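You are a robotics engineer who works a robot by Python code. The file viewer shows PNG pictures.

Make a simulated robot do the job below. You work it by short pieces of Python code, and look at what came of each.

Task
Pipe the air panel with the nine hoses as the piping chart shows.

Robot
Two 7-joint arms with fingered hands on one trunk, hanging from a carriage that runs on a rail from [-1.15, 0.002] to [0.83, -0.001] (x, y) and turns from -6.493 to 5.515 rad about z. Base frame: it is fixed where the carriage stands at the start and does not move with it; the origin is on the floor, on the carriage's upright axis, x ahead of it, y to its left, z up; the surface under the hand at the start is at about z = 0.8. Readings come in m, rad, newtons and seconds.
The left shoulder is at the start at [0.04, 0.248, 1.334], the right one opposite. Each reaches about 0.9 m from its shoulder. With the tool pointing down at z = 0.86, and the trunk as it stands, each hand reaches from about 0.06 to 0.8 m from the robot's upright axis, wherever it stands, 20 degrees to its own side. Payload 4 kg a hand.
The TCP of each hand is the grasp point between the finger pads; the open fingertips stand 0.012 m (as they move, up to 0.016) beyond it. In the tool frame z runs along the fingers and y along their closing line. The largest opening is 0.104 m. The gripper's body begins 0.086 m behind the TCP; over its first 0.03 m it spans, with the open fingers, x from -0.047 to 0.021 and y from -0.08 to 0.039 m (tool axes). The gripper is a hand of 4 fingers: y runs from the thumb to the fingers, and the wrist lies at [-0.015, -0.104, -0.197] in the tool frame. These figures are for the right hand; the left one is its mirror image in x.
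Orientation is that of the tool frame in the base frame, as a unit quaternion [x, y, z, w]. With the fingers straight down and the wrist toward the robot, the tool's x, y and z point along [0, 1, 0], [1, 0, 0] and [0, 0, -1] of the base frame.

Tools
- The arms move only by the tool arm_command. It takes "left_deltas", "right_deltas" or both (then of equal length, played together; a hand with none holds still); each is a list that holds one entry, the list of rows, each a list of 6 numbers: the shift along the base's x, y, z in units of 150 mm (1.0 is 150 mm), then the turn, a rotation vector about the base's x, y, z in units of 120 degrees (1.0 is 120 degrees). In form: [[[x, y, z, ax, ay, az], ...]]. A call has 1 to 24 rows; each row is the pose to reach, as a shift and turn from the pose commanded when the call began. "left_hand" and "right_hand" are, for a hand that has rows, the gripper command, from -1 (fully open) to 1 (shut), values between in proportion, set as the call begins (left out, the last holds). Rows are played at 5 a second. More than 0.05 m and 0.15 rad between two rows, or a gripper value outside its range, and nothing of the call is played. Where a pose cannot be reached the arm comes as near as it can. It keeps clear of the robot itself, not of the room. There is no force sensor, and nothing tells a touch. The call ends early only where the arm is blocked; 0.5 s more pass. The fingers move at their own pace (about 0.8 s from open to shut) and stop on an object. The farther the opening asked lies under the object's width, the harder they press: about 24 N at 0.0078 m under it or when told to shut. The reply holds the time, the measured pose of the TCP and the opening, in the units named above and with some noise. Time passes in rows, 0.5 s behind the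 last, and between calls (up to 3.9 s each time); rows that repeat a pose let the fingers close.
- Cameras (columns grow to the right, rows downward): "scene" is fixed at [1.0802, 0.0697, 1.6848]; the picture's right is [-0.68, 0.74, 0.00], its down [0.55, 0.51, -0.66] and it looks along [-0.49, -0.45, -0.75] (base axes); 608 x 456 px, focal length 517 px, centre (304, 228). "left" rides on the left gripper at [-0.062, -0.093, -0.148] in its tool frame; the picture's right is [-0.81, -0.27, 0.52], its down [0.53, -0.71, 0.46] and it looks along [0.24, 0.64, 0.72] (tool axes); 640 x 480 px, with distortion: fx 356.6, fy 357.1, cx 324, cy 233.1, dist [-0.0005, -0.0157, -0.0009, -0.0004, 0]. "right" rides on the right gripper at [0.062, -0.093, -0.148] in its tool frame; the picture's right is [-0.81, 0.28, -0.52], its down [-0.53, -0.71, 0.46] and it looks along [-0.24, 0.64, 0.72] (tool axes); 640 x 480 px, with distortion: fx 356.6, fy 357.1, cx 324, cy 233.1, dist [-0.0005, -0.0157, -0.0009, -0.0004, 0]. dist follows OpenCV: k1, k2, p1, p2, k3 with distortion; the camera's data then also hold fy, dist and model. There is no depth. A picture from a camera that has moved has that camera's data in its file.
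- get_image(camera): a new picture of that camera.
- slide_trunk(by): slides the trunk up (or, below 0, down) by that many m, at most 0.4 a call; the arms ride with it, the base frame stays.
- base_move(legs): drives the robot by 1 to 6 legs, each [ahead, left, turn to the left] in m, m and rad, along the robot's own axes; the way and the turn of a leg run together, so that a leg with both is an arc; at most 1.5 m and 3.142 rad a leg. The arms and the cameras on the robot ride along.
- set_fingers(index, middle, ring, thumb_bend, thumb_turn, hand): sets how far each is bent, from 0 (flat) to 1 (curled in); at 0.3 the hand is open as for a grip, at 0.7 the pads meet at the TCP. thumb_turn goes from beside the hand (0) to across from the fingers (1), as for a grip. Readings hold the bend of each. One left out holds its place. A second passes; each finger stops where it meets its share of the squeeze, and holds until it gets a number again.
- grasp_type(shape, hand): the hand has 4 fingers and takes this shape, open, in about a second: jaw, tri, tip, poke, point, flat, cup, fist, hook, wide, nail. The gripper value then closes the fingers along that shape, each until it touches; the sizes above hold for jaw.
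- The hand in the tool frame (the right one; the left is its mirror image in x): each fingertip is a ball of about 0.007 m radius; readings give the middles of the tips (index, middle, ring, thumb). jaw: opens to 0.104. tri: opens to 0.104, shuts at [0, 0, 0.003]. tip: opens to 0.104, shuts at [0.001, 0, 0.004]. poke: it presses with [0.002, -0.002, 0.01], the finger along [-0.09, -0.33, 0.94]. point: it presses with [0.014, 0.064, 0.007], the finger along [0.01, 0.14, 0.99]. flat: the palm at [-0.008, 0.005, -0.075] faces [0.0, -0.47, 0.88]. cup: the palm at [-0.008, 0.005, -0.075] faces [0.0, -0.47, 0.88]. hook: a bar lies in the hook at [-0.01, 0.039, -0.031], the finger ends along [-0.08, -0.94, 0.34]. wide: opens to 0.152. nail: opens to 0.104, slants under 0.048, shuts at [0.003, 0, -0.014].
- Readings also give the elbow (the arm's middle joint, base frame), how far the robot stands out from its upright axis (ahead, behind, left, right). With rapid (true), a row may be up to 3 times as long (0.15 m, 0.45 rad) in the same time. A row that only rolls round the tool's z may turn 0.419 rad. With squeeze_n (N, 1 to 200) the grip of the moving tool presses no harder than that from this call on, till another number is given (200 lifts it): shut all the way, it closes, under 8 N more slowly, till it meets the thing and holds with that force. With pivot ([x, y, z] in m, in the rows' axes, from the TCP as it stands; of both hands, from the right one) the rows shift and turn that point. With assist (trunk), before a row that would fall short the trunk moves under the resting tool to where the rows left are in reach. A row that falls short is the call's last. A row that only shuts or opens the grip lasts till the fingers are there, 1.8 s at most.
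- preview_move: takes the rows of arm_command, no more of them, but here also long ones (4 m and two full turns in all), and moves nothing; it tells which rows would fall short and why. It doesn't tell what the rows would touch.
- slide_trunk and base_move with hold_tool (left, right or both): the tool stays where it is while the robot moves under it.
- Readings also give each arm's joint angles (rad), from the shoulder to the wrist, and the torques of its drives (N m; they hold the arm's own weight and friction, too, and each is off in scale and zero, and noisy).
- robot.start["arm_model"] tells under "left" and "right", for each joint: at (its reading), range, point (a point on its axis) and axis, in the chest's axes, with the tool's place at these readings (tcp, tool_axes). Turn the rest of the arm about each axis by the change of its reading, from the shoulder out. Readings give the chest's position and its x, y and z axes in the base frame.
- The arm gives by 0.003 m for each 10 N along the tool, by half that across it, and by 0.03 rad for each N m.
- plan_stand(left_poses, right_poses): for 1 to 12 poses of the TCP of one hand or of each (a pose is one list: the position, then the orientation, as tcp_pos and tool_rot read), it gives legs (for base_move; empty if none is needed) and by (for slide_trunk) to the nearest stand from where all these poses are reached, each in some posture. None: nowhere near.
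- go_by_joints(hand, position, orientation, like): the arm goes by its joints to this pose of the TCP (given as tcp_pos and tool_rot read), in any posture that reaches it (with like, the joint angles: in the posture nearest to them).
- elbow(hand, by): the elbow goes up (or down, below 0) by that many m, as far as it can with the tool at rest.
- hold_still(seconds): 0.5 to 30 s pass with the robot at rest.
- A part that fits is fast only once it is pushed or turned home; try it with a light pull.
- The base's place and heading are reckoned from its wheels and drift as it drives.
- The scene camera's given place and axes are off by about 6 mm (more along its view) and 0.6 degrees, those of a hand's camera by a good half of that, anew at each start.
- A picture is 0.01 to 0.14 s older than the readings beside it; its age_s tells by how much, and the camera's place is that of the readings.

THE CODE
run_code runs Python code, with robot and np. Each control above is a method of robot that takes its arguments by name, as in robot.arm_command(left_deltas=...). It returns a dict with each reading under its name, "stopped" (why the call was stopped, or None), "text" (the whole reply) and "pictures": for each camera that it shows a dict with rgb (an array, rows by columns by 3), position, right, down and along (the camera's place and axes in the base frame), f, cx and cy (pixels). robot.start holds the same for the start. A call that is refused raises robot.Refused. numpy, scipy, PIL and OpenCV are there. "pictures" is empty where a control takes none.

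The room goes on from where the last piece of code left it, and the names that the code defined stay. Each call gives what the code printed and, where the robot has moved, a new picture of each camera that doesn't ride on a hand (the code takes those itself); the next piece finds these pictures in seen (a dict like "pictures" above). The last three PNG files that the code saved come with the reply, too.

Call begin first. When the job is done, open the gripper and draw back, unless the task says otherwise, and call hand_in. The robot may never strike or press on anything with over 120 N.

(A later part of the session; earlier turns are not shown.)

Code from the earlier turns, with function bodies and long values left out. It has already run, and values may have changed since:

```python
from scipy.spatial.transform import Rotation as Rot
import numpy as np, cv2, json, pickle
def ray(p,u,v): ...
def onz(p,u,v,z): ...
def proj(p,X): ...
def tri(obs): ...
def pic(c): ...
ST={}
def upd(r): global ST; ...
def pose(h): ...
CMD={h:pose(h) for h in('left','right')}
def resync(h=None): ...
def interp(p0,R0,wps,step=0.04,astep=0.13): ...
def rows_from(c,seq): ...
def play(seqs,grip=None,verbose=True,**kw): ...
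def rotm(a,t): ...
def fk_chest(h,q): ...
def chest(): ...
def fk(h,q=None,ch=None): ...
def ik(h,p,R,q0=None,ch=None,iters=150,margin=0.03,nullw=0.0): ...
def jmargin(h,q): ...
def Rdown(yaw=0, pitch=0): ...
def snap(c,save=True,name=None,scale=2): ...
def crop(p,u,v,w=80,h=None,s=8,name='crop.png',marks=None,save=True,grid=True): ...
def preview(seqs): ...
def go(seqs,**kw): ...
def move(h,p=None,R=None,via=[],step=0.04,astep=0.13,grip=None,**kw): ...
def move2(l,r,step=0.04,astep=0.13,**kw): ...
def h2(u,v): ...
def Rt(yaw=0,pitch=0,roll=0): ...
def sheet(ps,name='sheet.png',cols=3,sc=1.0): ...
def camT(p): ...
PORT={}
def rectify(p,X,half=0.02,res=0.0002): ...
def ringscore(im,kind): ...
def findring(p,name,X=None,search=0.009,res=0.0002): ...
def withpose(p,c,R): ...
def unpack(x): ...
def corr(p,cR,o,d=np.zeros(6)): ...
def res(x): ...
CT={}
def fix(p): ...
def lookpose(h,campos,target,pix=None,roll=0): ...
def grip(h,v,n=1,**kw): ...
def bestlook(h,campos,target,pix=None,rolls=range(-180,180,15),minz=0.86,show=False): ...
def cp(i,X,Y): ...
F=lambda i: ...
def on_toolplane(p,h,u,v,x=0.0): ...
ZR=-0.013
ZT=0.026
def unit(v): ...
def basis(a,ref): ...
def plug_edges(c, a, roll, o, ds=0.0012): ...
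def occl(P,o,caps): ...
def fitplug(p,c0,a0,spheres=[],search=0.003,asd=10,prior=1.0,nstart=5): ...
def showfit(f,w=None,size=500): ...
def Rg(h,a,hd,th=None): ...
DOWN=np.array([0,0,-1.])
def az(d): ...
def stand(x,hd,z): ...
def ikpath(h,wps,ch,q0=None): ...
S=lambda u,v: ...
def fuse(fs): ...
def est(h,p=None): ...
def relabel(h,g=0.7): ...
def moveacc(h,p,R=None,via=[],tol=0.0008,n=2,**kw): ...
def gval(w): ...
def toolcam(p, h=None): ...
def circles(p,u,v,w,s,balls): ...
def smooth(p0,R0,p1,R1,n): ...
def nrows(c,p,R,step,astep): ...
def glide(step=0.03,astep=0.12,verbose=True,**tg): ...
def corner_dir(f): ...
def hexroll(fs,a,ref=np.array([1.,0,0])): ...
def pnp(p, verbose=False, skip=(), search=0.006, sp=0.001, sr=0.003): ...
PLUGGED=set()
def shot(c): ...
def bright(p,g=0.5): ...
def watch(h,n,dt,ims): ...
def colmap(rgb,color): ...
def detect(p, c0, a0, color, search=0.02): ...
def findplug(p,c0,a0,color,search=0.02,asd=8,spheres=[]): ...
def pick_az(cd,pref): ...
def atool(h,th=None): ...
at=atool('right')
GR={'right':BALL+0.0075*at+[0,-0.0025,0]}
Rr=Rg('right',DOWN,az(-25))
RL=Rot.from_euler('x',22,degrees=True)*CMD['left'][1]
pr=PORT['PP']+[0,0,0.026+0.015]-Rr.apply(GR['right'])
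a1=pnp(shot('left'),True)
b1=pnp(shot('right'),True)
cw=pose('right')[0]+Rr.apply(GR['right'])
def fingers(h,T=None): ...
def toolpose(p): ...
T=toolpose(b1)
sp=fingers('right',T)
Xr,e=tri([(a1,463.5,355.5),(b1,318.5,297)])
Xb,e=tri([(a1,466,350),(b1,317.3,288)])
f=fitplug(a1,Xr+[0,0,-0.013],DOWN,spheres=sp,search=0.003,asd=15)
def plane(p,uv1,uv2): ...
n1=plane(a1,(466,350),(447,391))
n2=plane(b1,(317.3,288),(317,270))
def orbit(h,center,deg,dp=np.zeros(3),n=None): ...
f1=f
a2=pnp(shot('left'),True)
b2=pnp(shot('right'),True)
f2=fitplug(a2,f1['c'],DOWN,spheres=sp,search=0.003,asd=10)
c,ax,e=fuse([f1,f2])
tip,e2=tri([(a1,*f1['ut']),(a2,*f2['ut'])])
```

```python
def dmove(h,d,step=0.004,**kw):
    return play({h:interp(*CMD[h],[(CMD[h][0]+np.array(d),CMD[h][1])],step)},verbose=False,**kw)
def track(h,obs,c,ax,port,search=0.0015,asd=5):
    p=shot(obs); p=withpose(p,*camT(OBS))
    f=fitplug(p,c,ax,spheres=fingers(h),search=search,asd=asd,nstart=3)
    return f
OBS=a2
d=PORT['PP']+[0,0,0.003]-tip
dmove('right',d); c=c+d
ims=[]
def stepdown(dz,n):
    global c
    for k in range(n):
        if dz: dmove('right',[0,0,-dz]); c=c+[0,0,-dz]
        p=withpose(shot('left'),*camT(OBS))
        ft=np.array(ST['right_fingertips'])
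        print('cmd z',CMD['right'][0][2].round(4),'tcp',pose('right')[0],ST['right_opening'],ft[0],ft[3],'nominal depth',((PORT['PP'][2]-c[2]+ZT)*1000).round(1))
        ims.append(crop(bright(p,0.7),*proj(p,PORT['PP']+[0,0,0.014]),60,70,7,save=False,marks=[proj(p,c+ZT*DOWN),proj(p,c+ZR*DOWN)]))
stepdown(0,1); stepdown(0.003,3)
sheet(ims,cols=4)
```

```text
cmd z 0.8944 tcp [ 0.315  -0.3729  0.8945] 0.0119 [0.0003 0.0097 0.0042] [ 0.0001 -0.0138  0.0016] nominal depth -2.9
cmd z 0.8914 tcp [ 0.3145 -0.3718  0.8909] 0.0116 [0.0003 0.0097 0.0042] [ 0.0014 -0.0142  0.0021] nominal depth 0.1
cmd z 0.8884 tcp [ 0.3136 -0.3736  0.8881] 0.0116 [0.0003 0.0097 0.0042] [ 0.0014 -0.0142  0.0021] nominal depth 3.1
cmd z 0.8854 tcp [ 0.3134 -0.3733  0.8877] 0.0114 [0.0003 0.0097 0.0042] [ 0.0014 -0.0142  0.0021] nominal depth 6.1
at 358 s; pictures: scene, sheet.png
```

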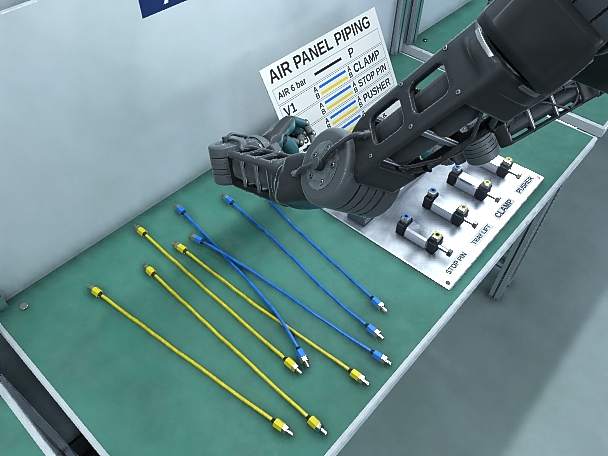

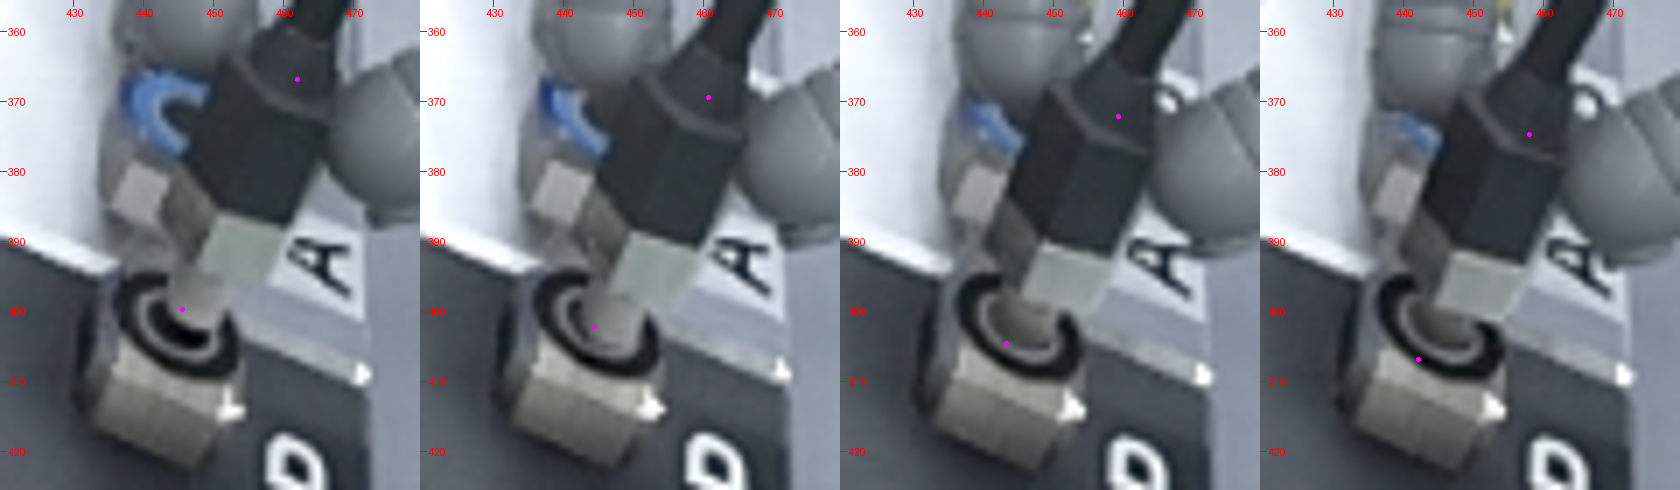

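```python
def depth_fit(p,port,d0,h,ax=DOWN,asd=5):
    P=PORT[port]; f=fitplug(p,P+[0,0,ZT-d0],ax,spheres=fingers(h) if h else [],search=0.003,asd=asd,nstart=4)
    # closest point of the ray through the centre to the port axis
    o,d=ray(p,*f['uc']); t=np.dot((P-o)[:2],d[:2])/np.dot(d[:2],d[:2]); X=o+d*t
    f['depth']=P[2]+ZT-X[2]; f['lat']=np.cross(np.r_[unit(d[:2]),0],X-P)[2]
    return f
ims=[]; d0=0.004
for k in range(4):
    if k: dmove('right',[0,0,-0.003])
    p=withpose(shot('left'),*camT(OBS)); f=depth_fit(p,'PP',d0,'right'); d0=f['depth']
    ft=np.array(ST['right_fingertips'])
    print('cmd z',CMD['right'][0][2].round(4),'tcp',pose('right')[0],ST['right_opening'],ft[0],ft[3],'depth',round(f['depth']*1000,1),'lat',round(f['lat']*1000,1),f['a'],ST['right_joint torques'])
    ims.append(showfit(dict(f,p=bright(p,0.7)),w=64,size=450))
sheet(ims,cols=4)
```

```text
cmd z 0.8854 tcp [ 0.3134 -0.3733  0.8877] 0.0114 [0.0003 0.0097 0.0042] [ 0.0014 -0.0142  0.0021] depth 3.2 lat 1.4 [-0.0206  0.0216 -0.9996] [2.75, 0.77, 1.88, 6.74, -0.3, 0.12, 0.0]
cmd z 0.8824 tcp [ 0.3151 -0.3732  0.8857] 0.0115 [0.0003 0.0097 0.0042] [ 0.0016 -0.0133  0.0023] depth 5.5 lat 1.4 [-0.048   0.0317 -0.9983] [2.83, 0.77, 1.2, 6.23, -0.32, 0.19, -0.01]
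cmd z 0.8794 tcp [ 0.3147 -0.3725  0.8832] 0.0118 [0.0016 0.009  0.004 ] [ 0.0016 -0.0133  0.0023] depth 6.7 lat 1.2 [-0.0437  0.0368 -0.9984] [1.96, 0.95, 1.17, 4.87, -0.06, 0.05, -0.01]
cmd z 0.8764 tcp [ 0.3154 -0.3729  0.8823] 0.0117 [0.0016 0.009  0.004 ] [ 0.0016 -0.0133  0.0023] depth 8.0 lat 0.7 [-0.0451  0.0563 -0.9974] [1.0, 2.08, 0.92, 3.55, 0.26, 0.0, -0.12]
at 360 s; pictures: scene, sheet.png
```

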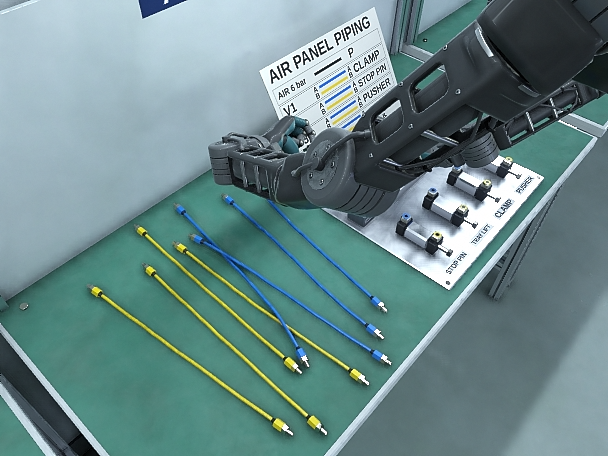

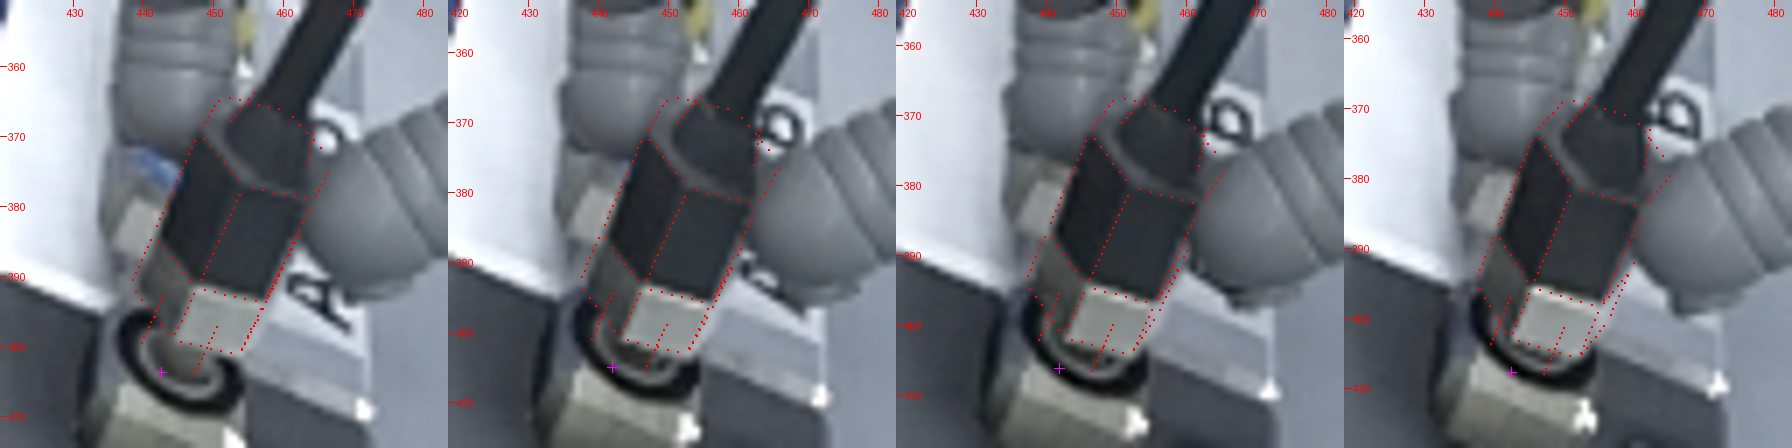

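```python
def force(h,tau0):
    p,R,P,A=fk(h); J=np.cross(A,p-P); dt=np.array(ST[h+'_joint torques'])-tau0
    w=1/np.array([.6,.6,.4,.4,.1,.1,.06])
    return -np.linalg.lstsq(J*w[:,None],dt*w,rcond=None)[0]
tau0=np.array([3.6,0.3,2.0,8.0,-0.55,0.25,0.07])
ims=[]
for k in range(3):
    dmove('right',[0,0,-0.0025])
    p=withpose(shot('left'),*camT(OBS)); f=depth_fit(p,'PP',d0,'right'); d0=f['depth']
    ft=np.array(ST['right_fingertips'])
    print('cmd z',CMD['right'][0][2].round(4),'tcp',pose('right')[0],ST['right_opening'],ft[0],ft[3],'depth',round(f['depth']*1000,1),'lat',round(f['lat']*1000,1),f['a'],force('right',tau0).round(1))
    ims.append(showfit(dict(f,p=bright(p,0.7)),w=64,size=450))
    if d0>0.0115: break
sheet(ims,cols=4)
```

```text
cmd z 0.8739 tcp [ 0.314  -0.3722  0.8757] 0.0116 [0.0004 0.0068 0.0029] [ 0.0002 -0.0121  0.0015] depth 7.5 lat 0.3 [-0.0253  0.0279 -0.9993] [-0.2  3.1  6.1]
cmd z 0.8714 tcp [ 0.3151 -0.3729  0.8751] 0.0115 [0.0004 0.0068 0.0029] [ 0.0002 -0.0121  0.0015] depth 7.7 lat 1.0 [-0.0181  0.0092 -0.9998] [-0.9  4.8 10.4]
cmd z 0.8689 tcp [ 0.3154 -0.3731  0.8719] 0.0111 [0.0027 0.007  0.0027] [ 0.0002 -0.0121  0.0015] depth 8.1 lat 0.4 [-0.0294  0.0368 -0.9989] [-1.   4.   9.2]
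at 362 s; pictures: scene, sheet.png
```

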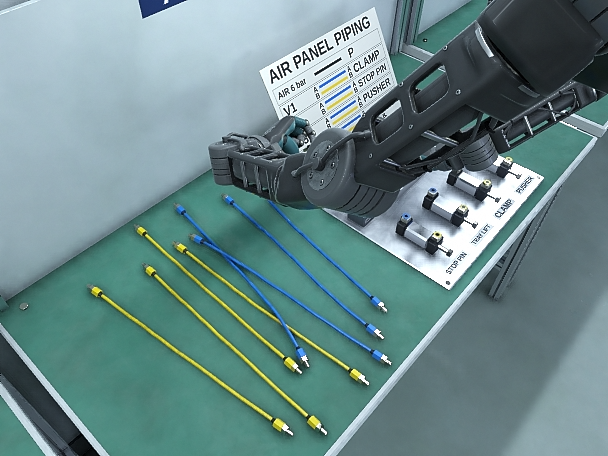

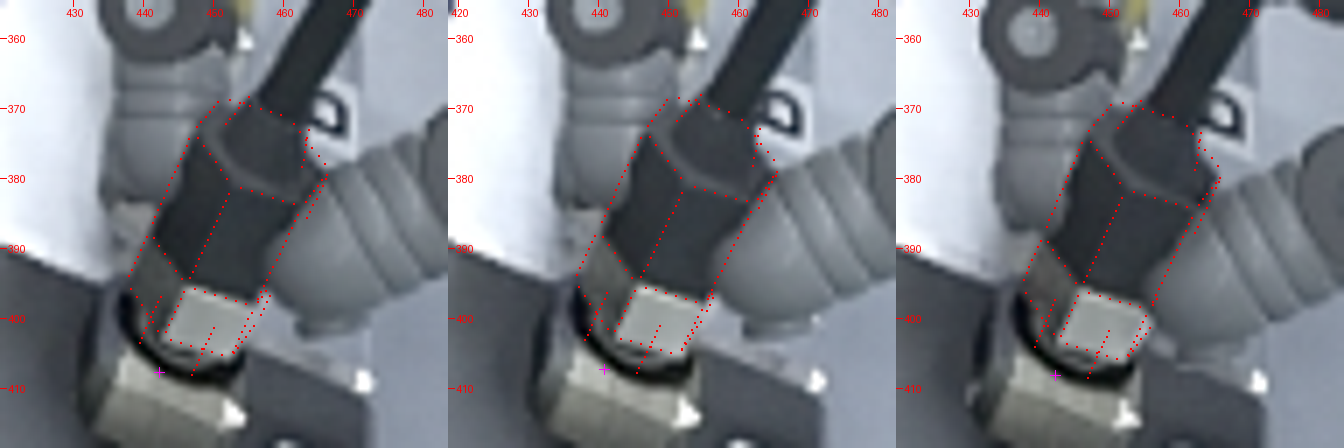

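```python
grip('right',gval(0.024),n=2)
p=withpose(shot('left'),*camT(OBS)); f=depth_fit(p,'PP',d0,'right'); print('released',f['depth'],f['a'])
ims=[showfit(dict(f,p=bright(p,0.7)),w=76,size=460)]
tau0=np.array(ST['right_joint torques'])
Rr=CMD['right'][1]
BALLM=np.array([0,-0.0005,0.0035])
ztop=PORT['PP'][2]+0.039-f['depth']
tg=np.r_[PORT['PP'][:2],ztop+0.010]
relabel('right')
move('right',tg-Rr.apply(BALLM),step=0.008,verbose=False)
b1=pnp(shot('right')); T=toolpose(b1); print('ball mid err',(T[0]+T[1].apply(BALLM)-tg)*1000)
grip('right',gval(0.005),n=2,squeeze_n=15); print(ST['right_opening'],ST['right_fingertips'])
p=withpose(shot('left'),*camT(OBS)); f=depth_fit(p,'PP',d0,'right'); print(f['depth'],f['a'])
ims+=[showfit(dict(f,p=bright(p,0.7)),w=76,size=460),crop(bright(b1,0.7),325,300,76,76,6,save=False),crop(bright(shot('right'),0.7),325,300,76,76,6,save=False)]
sheet(ims,cols=4)
```

```text
released 0.007967816111746795 [-0.0156  0.0029 -0.9999]
ball mid err [-0.2646  1.6056  0.1299]
0.0075 [[0.001, 0.0077, 0.0038], [-0.0085, -0.0028, -0.0553], [-0.0251, -0.0059, -0.0631], [0.0008, -0.009, 0.0018]]
0.007921888530330823 [-0.0124 -0.0087 -0.9999]
at 367 s; pictures: scene, sheet.png
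```

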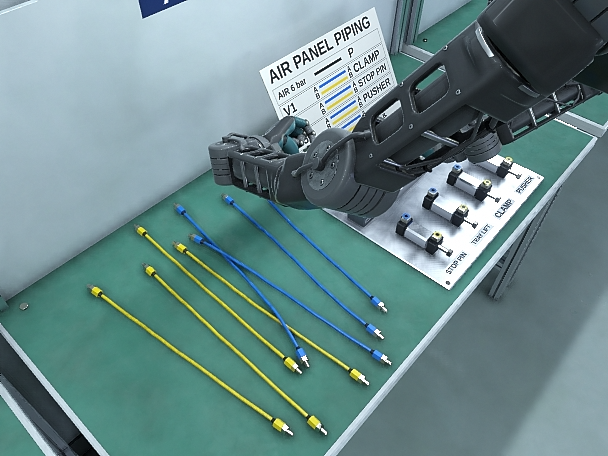

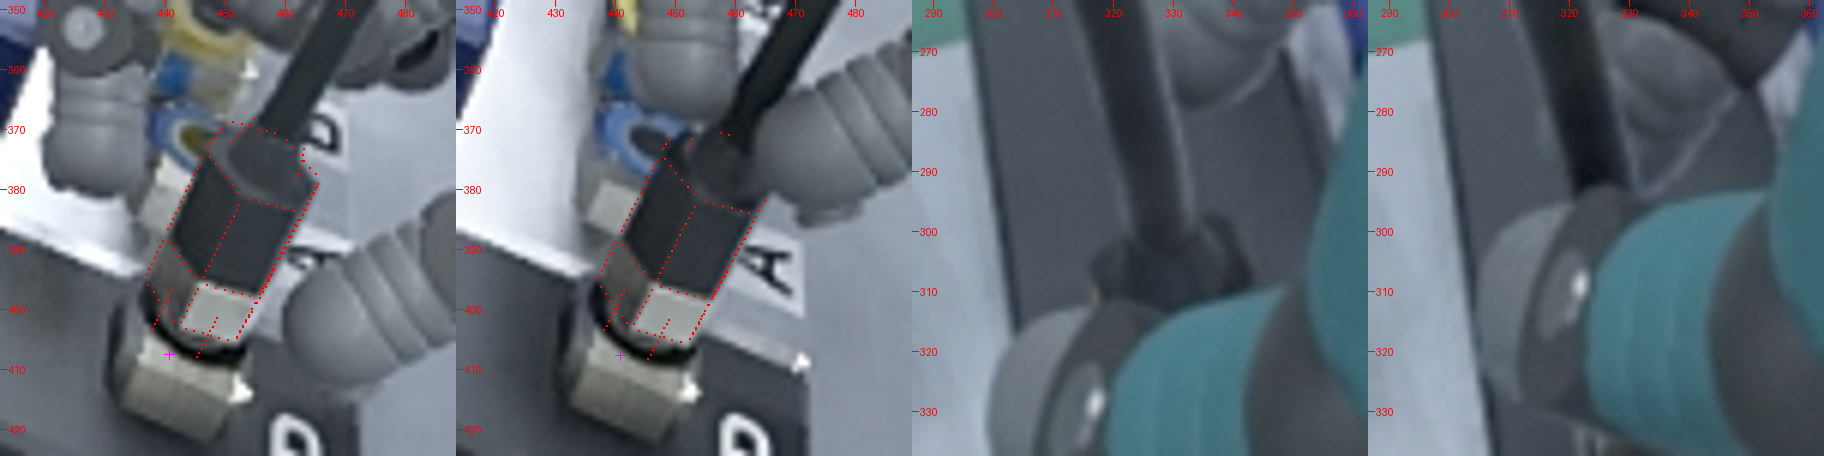

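```python
tau0=np.array(ST['right_joint torques']); ims=[]
for k in range(8):
    dmove('right',[0,0,-0.003])
    p=withpose(shot('left'),*camT(OBS)); f=depth_fit(p,'PP',d0,'right'); d0=f['depth']
    ft=np.array(ST['right_fingertips']); Fz=force('right',tau0)
    print('cmd z',CMD['right'][0][2].round(4),'tcp',pose('right')[0],ST['right_opening'],ft[0],ft[3],'depth',round(f['depth']*1000,1),'lat',round(f['lat']*1000,1),Fz.round(1))
    ims.append(showfit(dict(f,p=bright(p,0.7)),w=70,size=420))
    if d0>0.0118 or Fz[2]>28 or ft[0][1]-ft[3][1]>0.024: break
sheet(ims,cols=4)
```

```text
cmd z 0.895 tcp [ 0.318  -0.3722  0.8975] 0.0066 [0.001  0.0077 0.0038] [ 0.     -0.0096  0.0015] depth 7.9 lat 0.5 [ 0.5 -0.2  4.3]
cmd z 0.892 tcp [ 0.3182 -0.3738  0.8975] 0.0058 [0.0016 0.0073 0.0033] [ 0.001  -0.0098  0.0025] depth 8.6 lat 1.1 [0.  0.1 8.2]
cmd z 0.889 tcp [ 0.3183 -0.3756  0.8938] 0.0055 [0.0008 0.0077 0.0036] [ 0.0014 -0.0115  0.0034] depth 8.7 lat 1.2 [ 0.7 -1.3  5.6]
cmd z 0.886 tcp [ 0.3201 -0.374   0.8897] 0.0032 [0.0008 0.0077 0.0036] [ 0.0019 -0.0114  0.003 ] depth 8.8 lat 0.9 [ 1.  -1.1  9.1]
cmd z 0.883 tcp [ 0.3201 -0.3741  0.8902] 0.0024 [0.0008 0.0077 0.0036] [ 0.0016 -0.0112  0.0041] depth 9.8 lat 0.7 [ 0.8  0.2 12.7]
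cmd z 0.88 tcp [ 0.3192 -0.3741  0.8859] 0.0026 [0.0008 0.0077 0.0036] [ 0.0024 -0.0103  0.0041] depth 12.2 lat 0.6 [ 0.1  0.6 13.7]
at 371 s; pictures: scene, sheet.png
```

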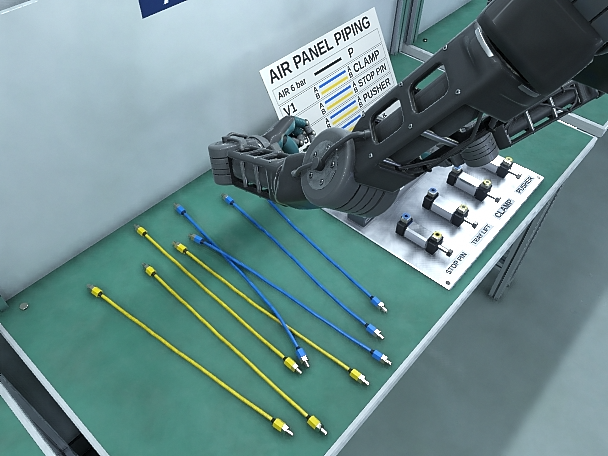

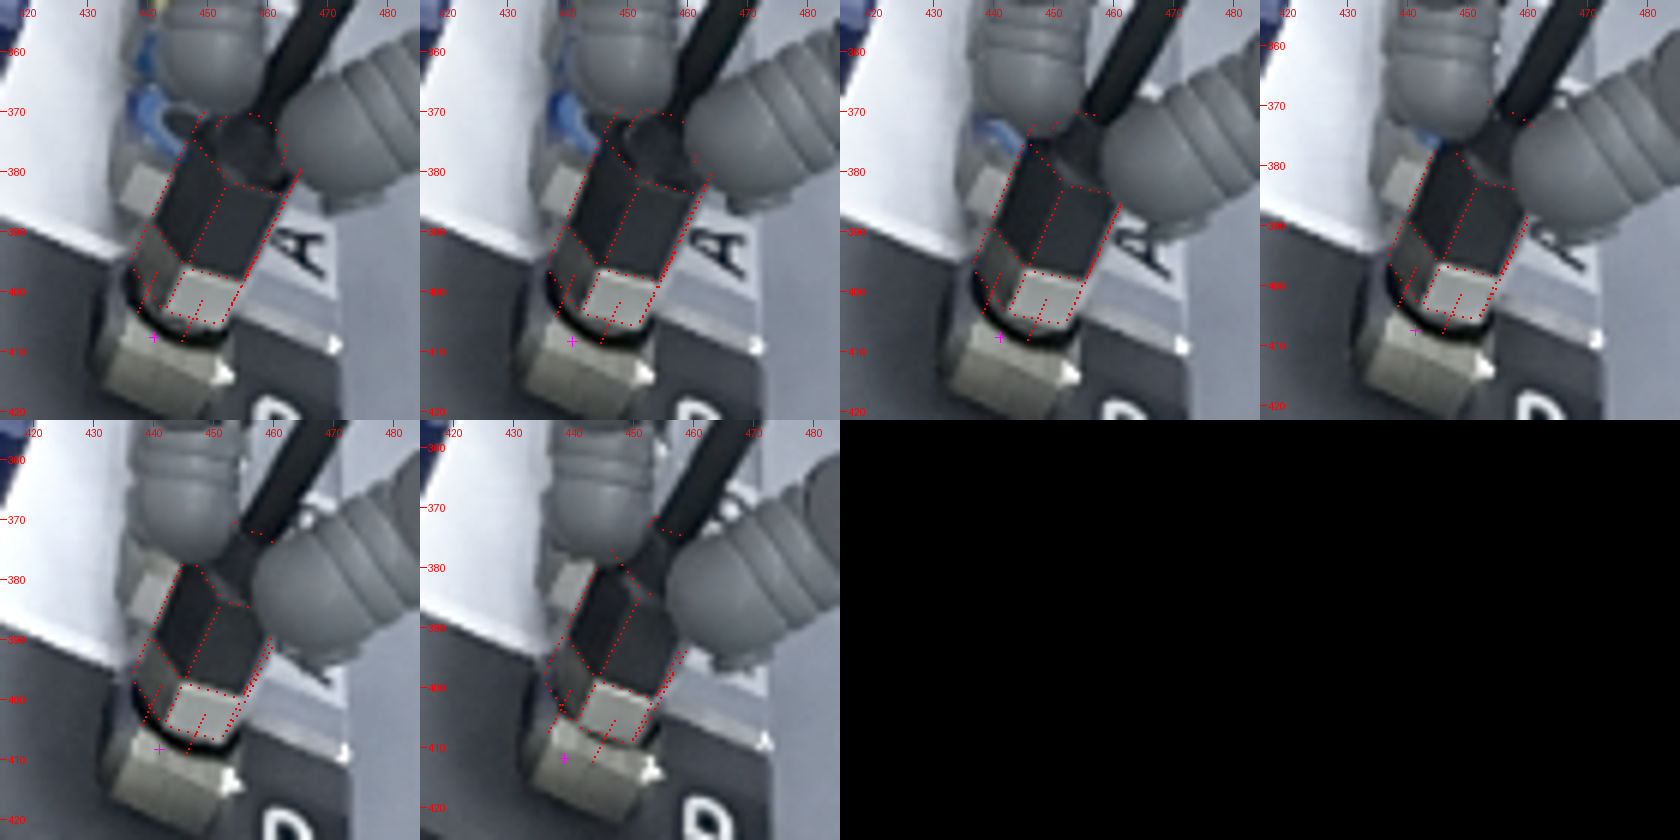

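```python
ims=[]
def rep(tag):
    global d0
    p=withpose(shot('left'),*camT(OBS)); f=depth_fit(p,'PP',d0,'right'); d0=f['depth']
    ft=np.array(ST['right_fingertips']); Fz=force('right',tau0)
    print(tag,'cmd z',CMD['right'][0][2].round(4),'tcp',pose('right')[0],ST['right_opening'],ft[0],ft[3],'depth',round(f['depth']*1000,1),'lat',round(f['lat']*1000,1),Fz.round(1))
    ims.append(showfit(dict(f,p=bright(p,0.7)),w=70,size=420)); return Fz[2]
for k in range(2):
    dmove('right',[0,0,-0.003])
    if rep('push')>21: break
dmove('right',[0,0,0.012]); grip('right',gval(0.024),n=2,squeeze_n=8); rep('free')
tg=PORT['PP']+[0,0,0.018]
move('right',tg-Rr.apply(BALLM),step=0.008,verbose=False); tau0=np.array(ST['right_joint torques'])
grip('right',1.0,n=3,squeeze_n=8); rep('grip')
for k in range(2):
    dmove('right',[0,0,0.003]); rep('pull')
sheet(ims,cols=3)
```

```text
push cmd z 0.877 tcp [ 0.3188 -0.3743  0.8854] 0.0027 [0.0008 0.0077 0.0036] [ 0.0024 -0.0103  0.0041] depth 13.0 lat 0.8 [-0.4  2.  19.4]
push cmd z 0.874 tcp [ 0.3192 -0.3738  0.8806] 0.0028 [0.0015 0.0107 0.0053] [ 0.0065 -0.0119  0.004 ] depth 13.5 lat 0.6 [-0.8  2.6 17.3]
free cmd z 0.886 tcp [ 0.318  -0.3726  0.8851] 0.0235 [-0.0001  0.0206  0.0037] [ 0.0011 -0.0201  0.0033] depth 11.8 lat 0.2 [ 0.8 -1.1  1.8]
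grip cmd z 0.875 tcp [ 0.319  -0.3722  0.876 ] 0.0075 [0.0014 0.0099 0.0043] [-0.0003 -0.0122  0.0026] depth 11.6 lat -0.8 [-1.5  0.7  1.8]
pull cmd z 0.878 tcp [ 0.3191 -0.3722  0.8764] 0.007 [0.0014 0.0099 0.0043] [-0.001  -0.0135  0.0024] depth 11.7 lat -0.3 [ 1.  -1.8 -7.9]
pull cmd z 0.881 tcp [ 0.3188 -0.3721  0.8791] 0.007 [0.0011 0.0107 0.0054] [-0.0025 -0.0128  0.0025] depth 11.6 lat -0.4 [-0.7  0.1 -6.1]
at 379 s; pictures: scene, sheet.png
```

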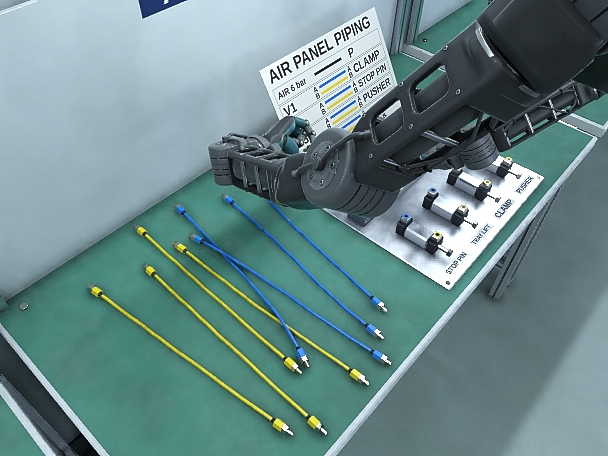

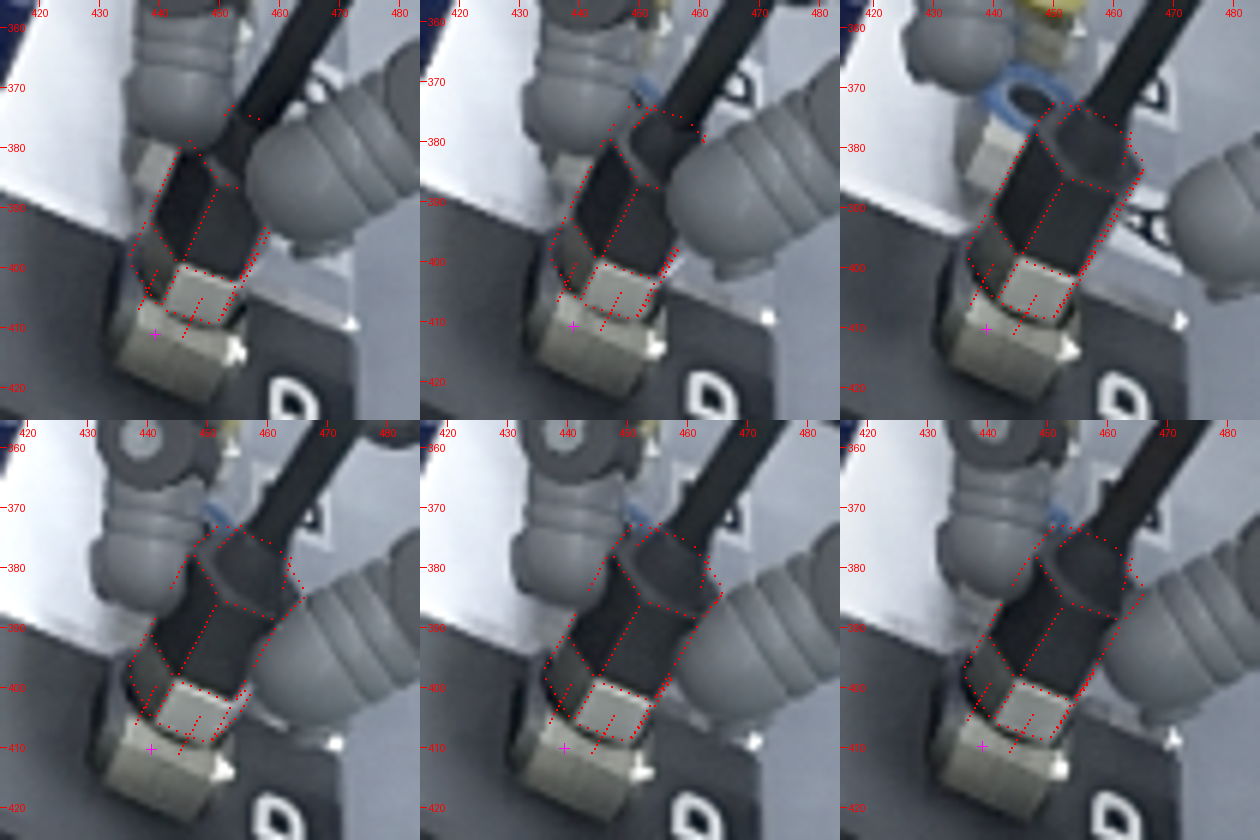

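```python
PLUGGED.add('PP')
grip('right',gval(0.026),n=2)
glide(right=(CMD['right'][0]+Rr.apply([0,0,-0.06]),Rr),step=0.015,verbose=False)
grip('right',gval(0.012))
# left towards the insertion posture above the regulator port
RLi=Rg('left',DOWN,az(-150),45)
NAILG=np.array([-0.002,-0.002,-0.014])
p,R=bestlook('right',PORT['RG']+[-0.19,0.10,0.19],PORT['RG']+[0,0,0.03],pix=(190,300),minz=0.92,show=True)
glide(right=(p,R))
glide(left=(PORT['RG']+[0.07,0.01,0.10],Rg('left',DOWN,az(-170),60)))
a1=shot('left'); b1=shot('right'); sheet([a1,b1]); print(ST['left_opening'],ST['left_fingertips'])
```

```text
(np.float64(1.7499521130460962), array([ 0.2725, -0.3815,  0.9224]), Rotation.from_matrix(array([[ 0.6735,  0.1901,  0.7143],
                            [ 0.2772, -0.9608, -0.0057],
                            [ 0.6852,  0.2018, -0.6998]])), 30, array([-0.2586,  0.2938, -0.3233,  1.4776, -1.533 ,  0.4996,  2.3623]))
right [ 0.2736 -0.3821  0.922 ] err [ 0.0011 -0.0006 -0.0004] aerr [-0.0042  0.0025 -0.002 ] open 0.0124 q [-0.195, 0.429, -0.503, 1.475, -1.323, 0.358, 2.309]
left [ 0.4518 -0.3635  0.9593] err [-0.0014 -0.0013  0.0009] aerr [ 0.0003  0.0023 -0.0014] open 0.0061 q [-0.37, 0.501, -0.442, 1.641, -0.988, 0.202, 2.419]
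0.0061 [[-0.0038, 0.0092, -0.0127], [0.0073, -0.0033, -0.0573], [0.025, -0.0047, -0.0643], [-0.0024, -0.014, -0.0148]]
at 390 s; pictures: scene, sheet.png
```

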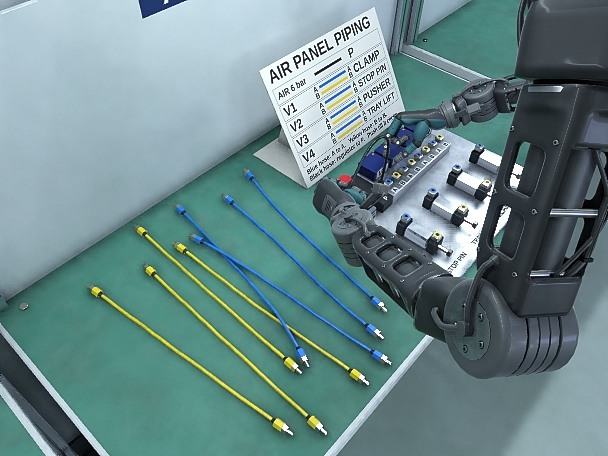

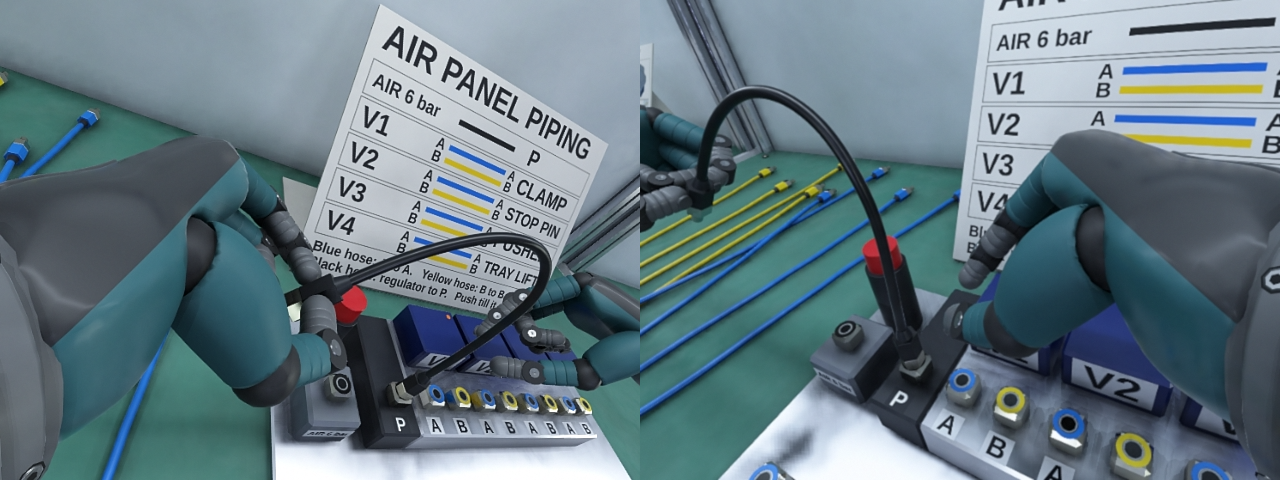

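```python
glide(right=(CMD['right'][0]+[-0.01,0.01,0.02],None),verbose=False)
RLi=Rg('left',DOWN,az(-165),45)
glide(left=(PORT['RG']+[0.02,0,0.075]-RLi.apply(NAILG),RLi),step=0.015,astep=0.06)
ims=[]
for k in range(2):
    a1=shot('left'); b1=shot('right'); ims+=[crop(a1,340,280,160,160,3,save=False),crop(b1,190,200,320,240,2,save=False)]; print(ST['left_opening'],ST['left_fingertips'])
    if k==0: upd(robot.hold_still(seconds=8))
sheet(ims,cols=2)
```

```text
left [ 0.3955 -0.3778  0.9222] err [-0.     -0.0015  0.0001] aerr [-0.0029  0.0033 -0.0002] open 0.0061 q [-0.024, 0.588, -0.997, 1.628, -0.77, -0.414, 2.339]
0.0061 [[-0.0038, 0.0092, -0.0127], [0.0073, -0.0033, -0.0573], [0.025, -0.0047, -0.0643], [-0.0024, -0.014, -0.0148]]
0.0061 [[-0.0038, 0.0092, -0.0127], [0.0073, -0.0033, -0.0573], [0.025, -0.0047, -0.0643], [-0.0024, -0.014, -0.0148]]
at 401 s; pictures: scene, sheet.png
```

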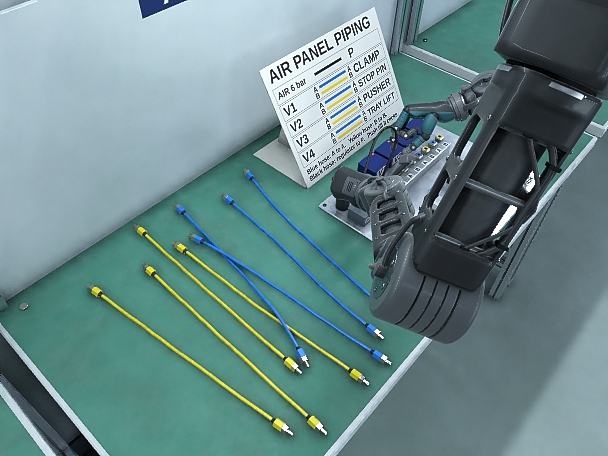

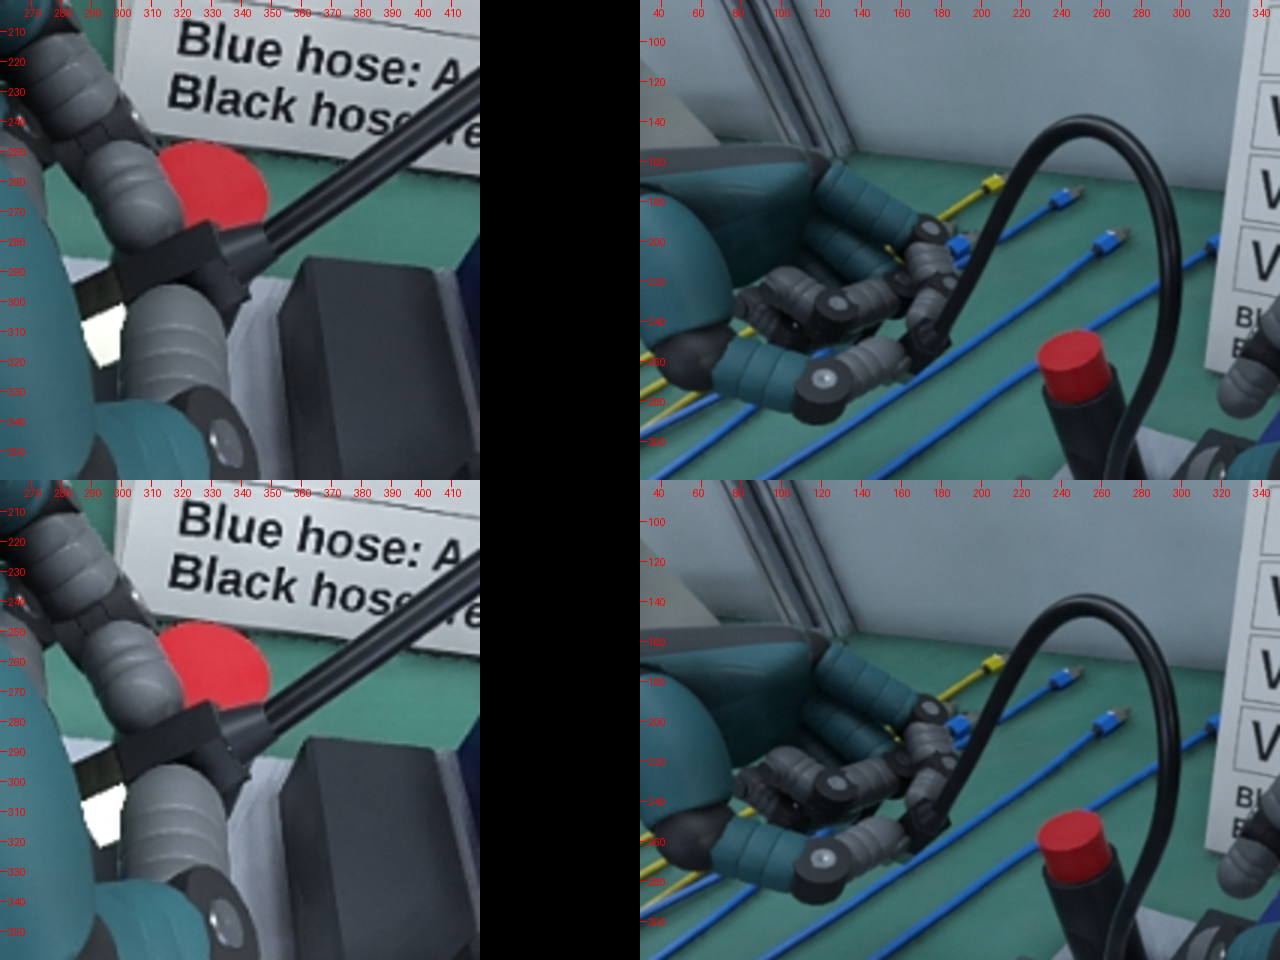

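```python
ims=[]
def look():
    a1=shot('left'); b1=shot('right'); ims.extend([crop(a1,340,280,160,160,3,save=False),crop(b1,190,200,320,240,2,save=False)]); print(ST['left_opening'],ST['left_fingertips'])
grip('left',1.0,n=3,squeeze_n=2); upd(robot.hold_still(seconds=4)); look()
RLi=Rg('left',DOWN,az(-165),20)
glide(left=(PORT['RG']+[0.03,0,0.085]-RLi.apply(NAILG),RLi),step=0.015,astep=0.06); upd(robot.hold_still(seconds=4)); look()
sheet(ims,cols=2)
```

```text
0.0085 [[-0.0025, 0.0087, -0.0124], [0.0077, -0.0035, -0.0524], [0.0251, -0.0059, -0.0591], [-0.0024, -0.015, -0.0156]]
left [ 0.4115 -0.3751  0.9298] err [ 0.0006 -0.0003  0.0003] aerr [ 0.004   0.0083 -0.0021] open 0.0085 q [0.202, 0.607, -1.229, 1.773, -0.319, -0.956, 1.855]
0.0085 [[-0.0025, 0.0087, -0.0124], [0.0077, -0.0035, -0.0524], [0.0251, -0.0059, -0.0591], [-0.0024, -0.015, -0.0156]]
at 413 s; pictures: scene, sheet.png
```

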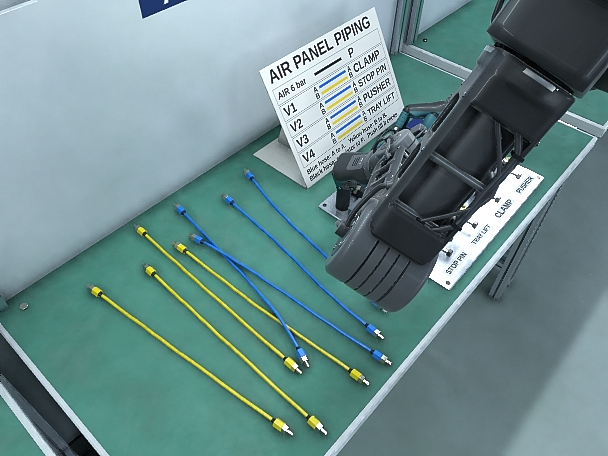

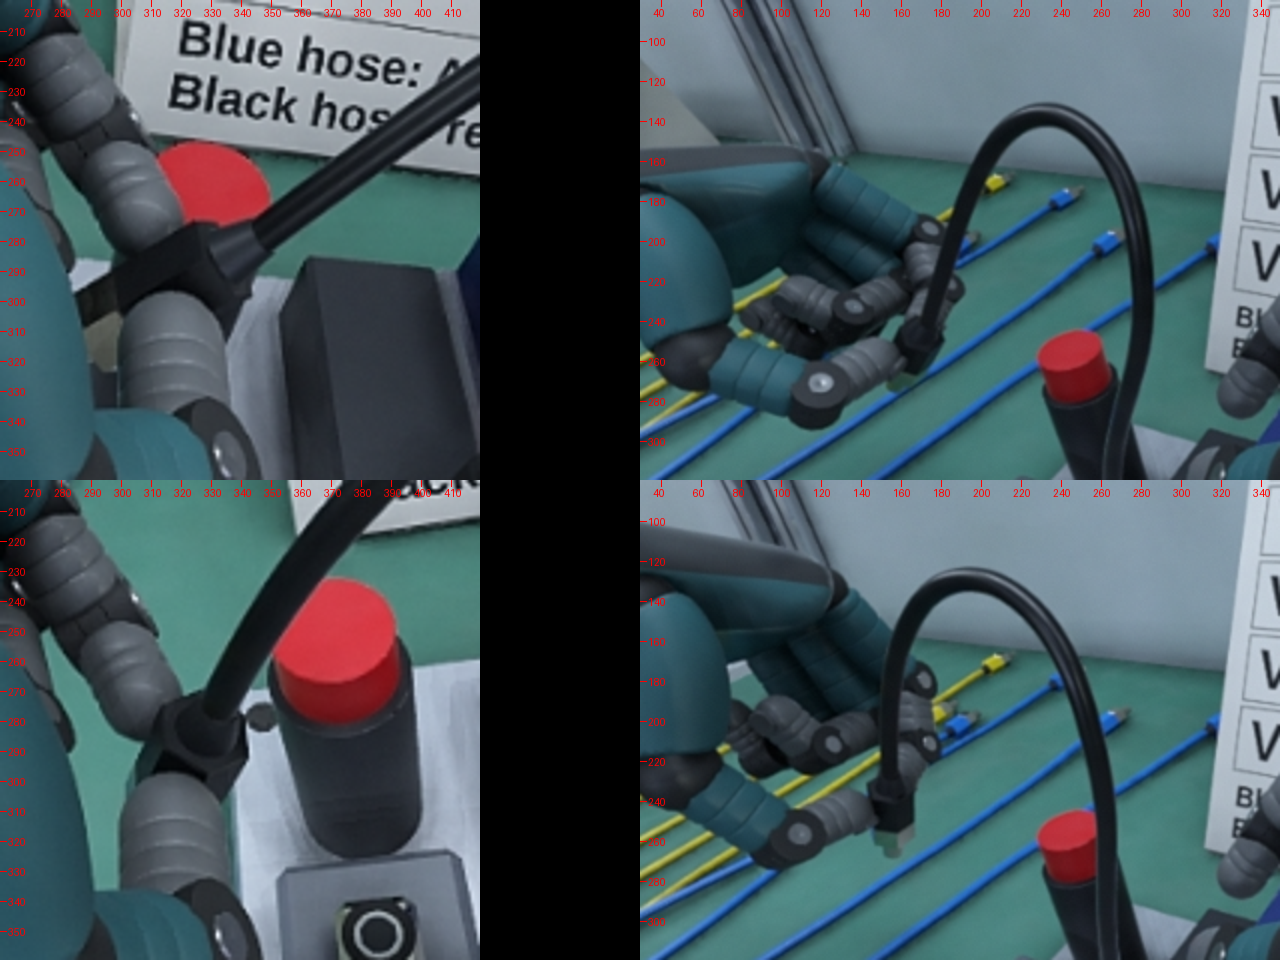

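```python
grip('left',1.0,n=2,squeeze_n=5); grip('left',1.0,n=2,squeeze_n=8); print(ST['left_opening'],ST['left_fingertips'])
def ballmid(h):
    f=np.array(ST[h+'_fingertips']); return (f[0]+f[3])/2
a1=pnp(shot('left'),True); b1=pnp(shot('right'),True)
T=toolpose(a1); g=T[0]+T[1].apply(ballmid('left'))
sp=fingers('left',T)
f1=fitplug(b1,g+[0,0,-0.003],[0.2,0,-1],spheres=sp,search=0.003,asd=12)
orbit('right',PORT['RG'],-35,dp=[0,0,0.0])
b2=pnp(shot('right'),True)
f2=fitplug(b2,f1['c'],f1['a'],spheres=sp,search=0.003,asd=12)
c,ax,e=fuse([f1,f2]); print(c,ax,e,f1['a'],f2['a'],f1['score'],f2['score'],'in tool',T[1].inv().apply(c-T[0]),T[1].inv().apply(ax))
sheet([showfit(dict(f,p=bright(f['p'])),w=70,size=560) for f in(f1,f2)]+[crop(bright(shot('left'),0.7),320,285,80,80,7,save=False),b2],cols=2)
```

```text
0.0074 [[-0.0033, 0.0088, -0.0134], [0.0084, -0.004, -0.0539], [0.0251, -0.0063, -0.061], [-0.0039, -0.0147, -0.0151]]
pnp 3 d [ 0.3 -0.3 -0.6 -0.3 -1.1  1. ] rms 0.0195
pnp 6 d [ 0.9 -0.1 -1.5  1.1 -0.7  1.5] rms 0.069
pnp 3 d [ 0.1 -0.1  0.6  0.5  0.2 -0.4] rms 0.028499999999999998
[ 0.4081 -0.3749  0.9439] [ 0.0752 -0.0568 -0.9956] 0.6 [ 0.1839 -0.1002 -0.9778] [ 0.1116 -0.1406 -0.9838] 0.11403048374529562 0.12428087428970219 in tool [-0.0071 -0.0008 -0.0121] [0.399  0.0788 0.9135]
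at 416 s; pictures: scene, sheet.png
```

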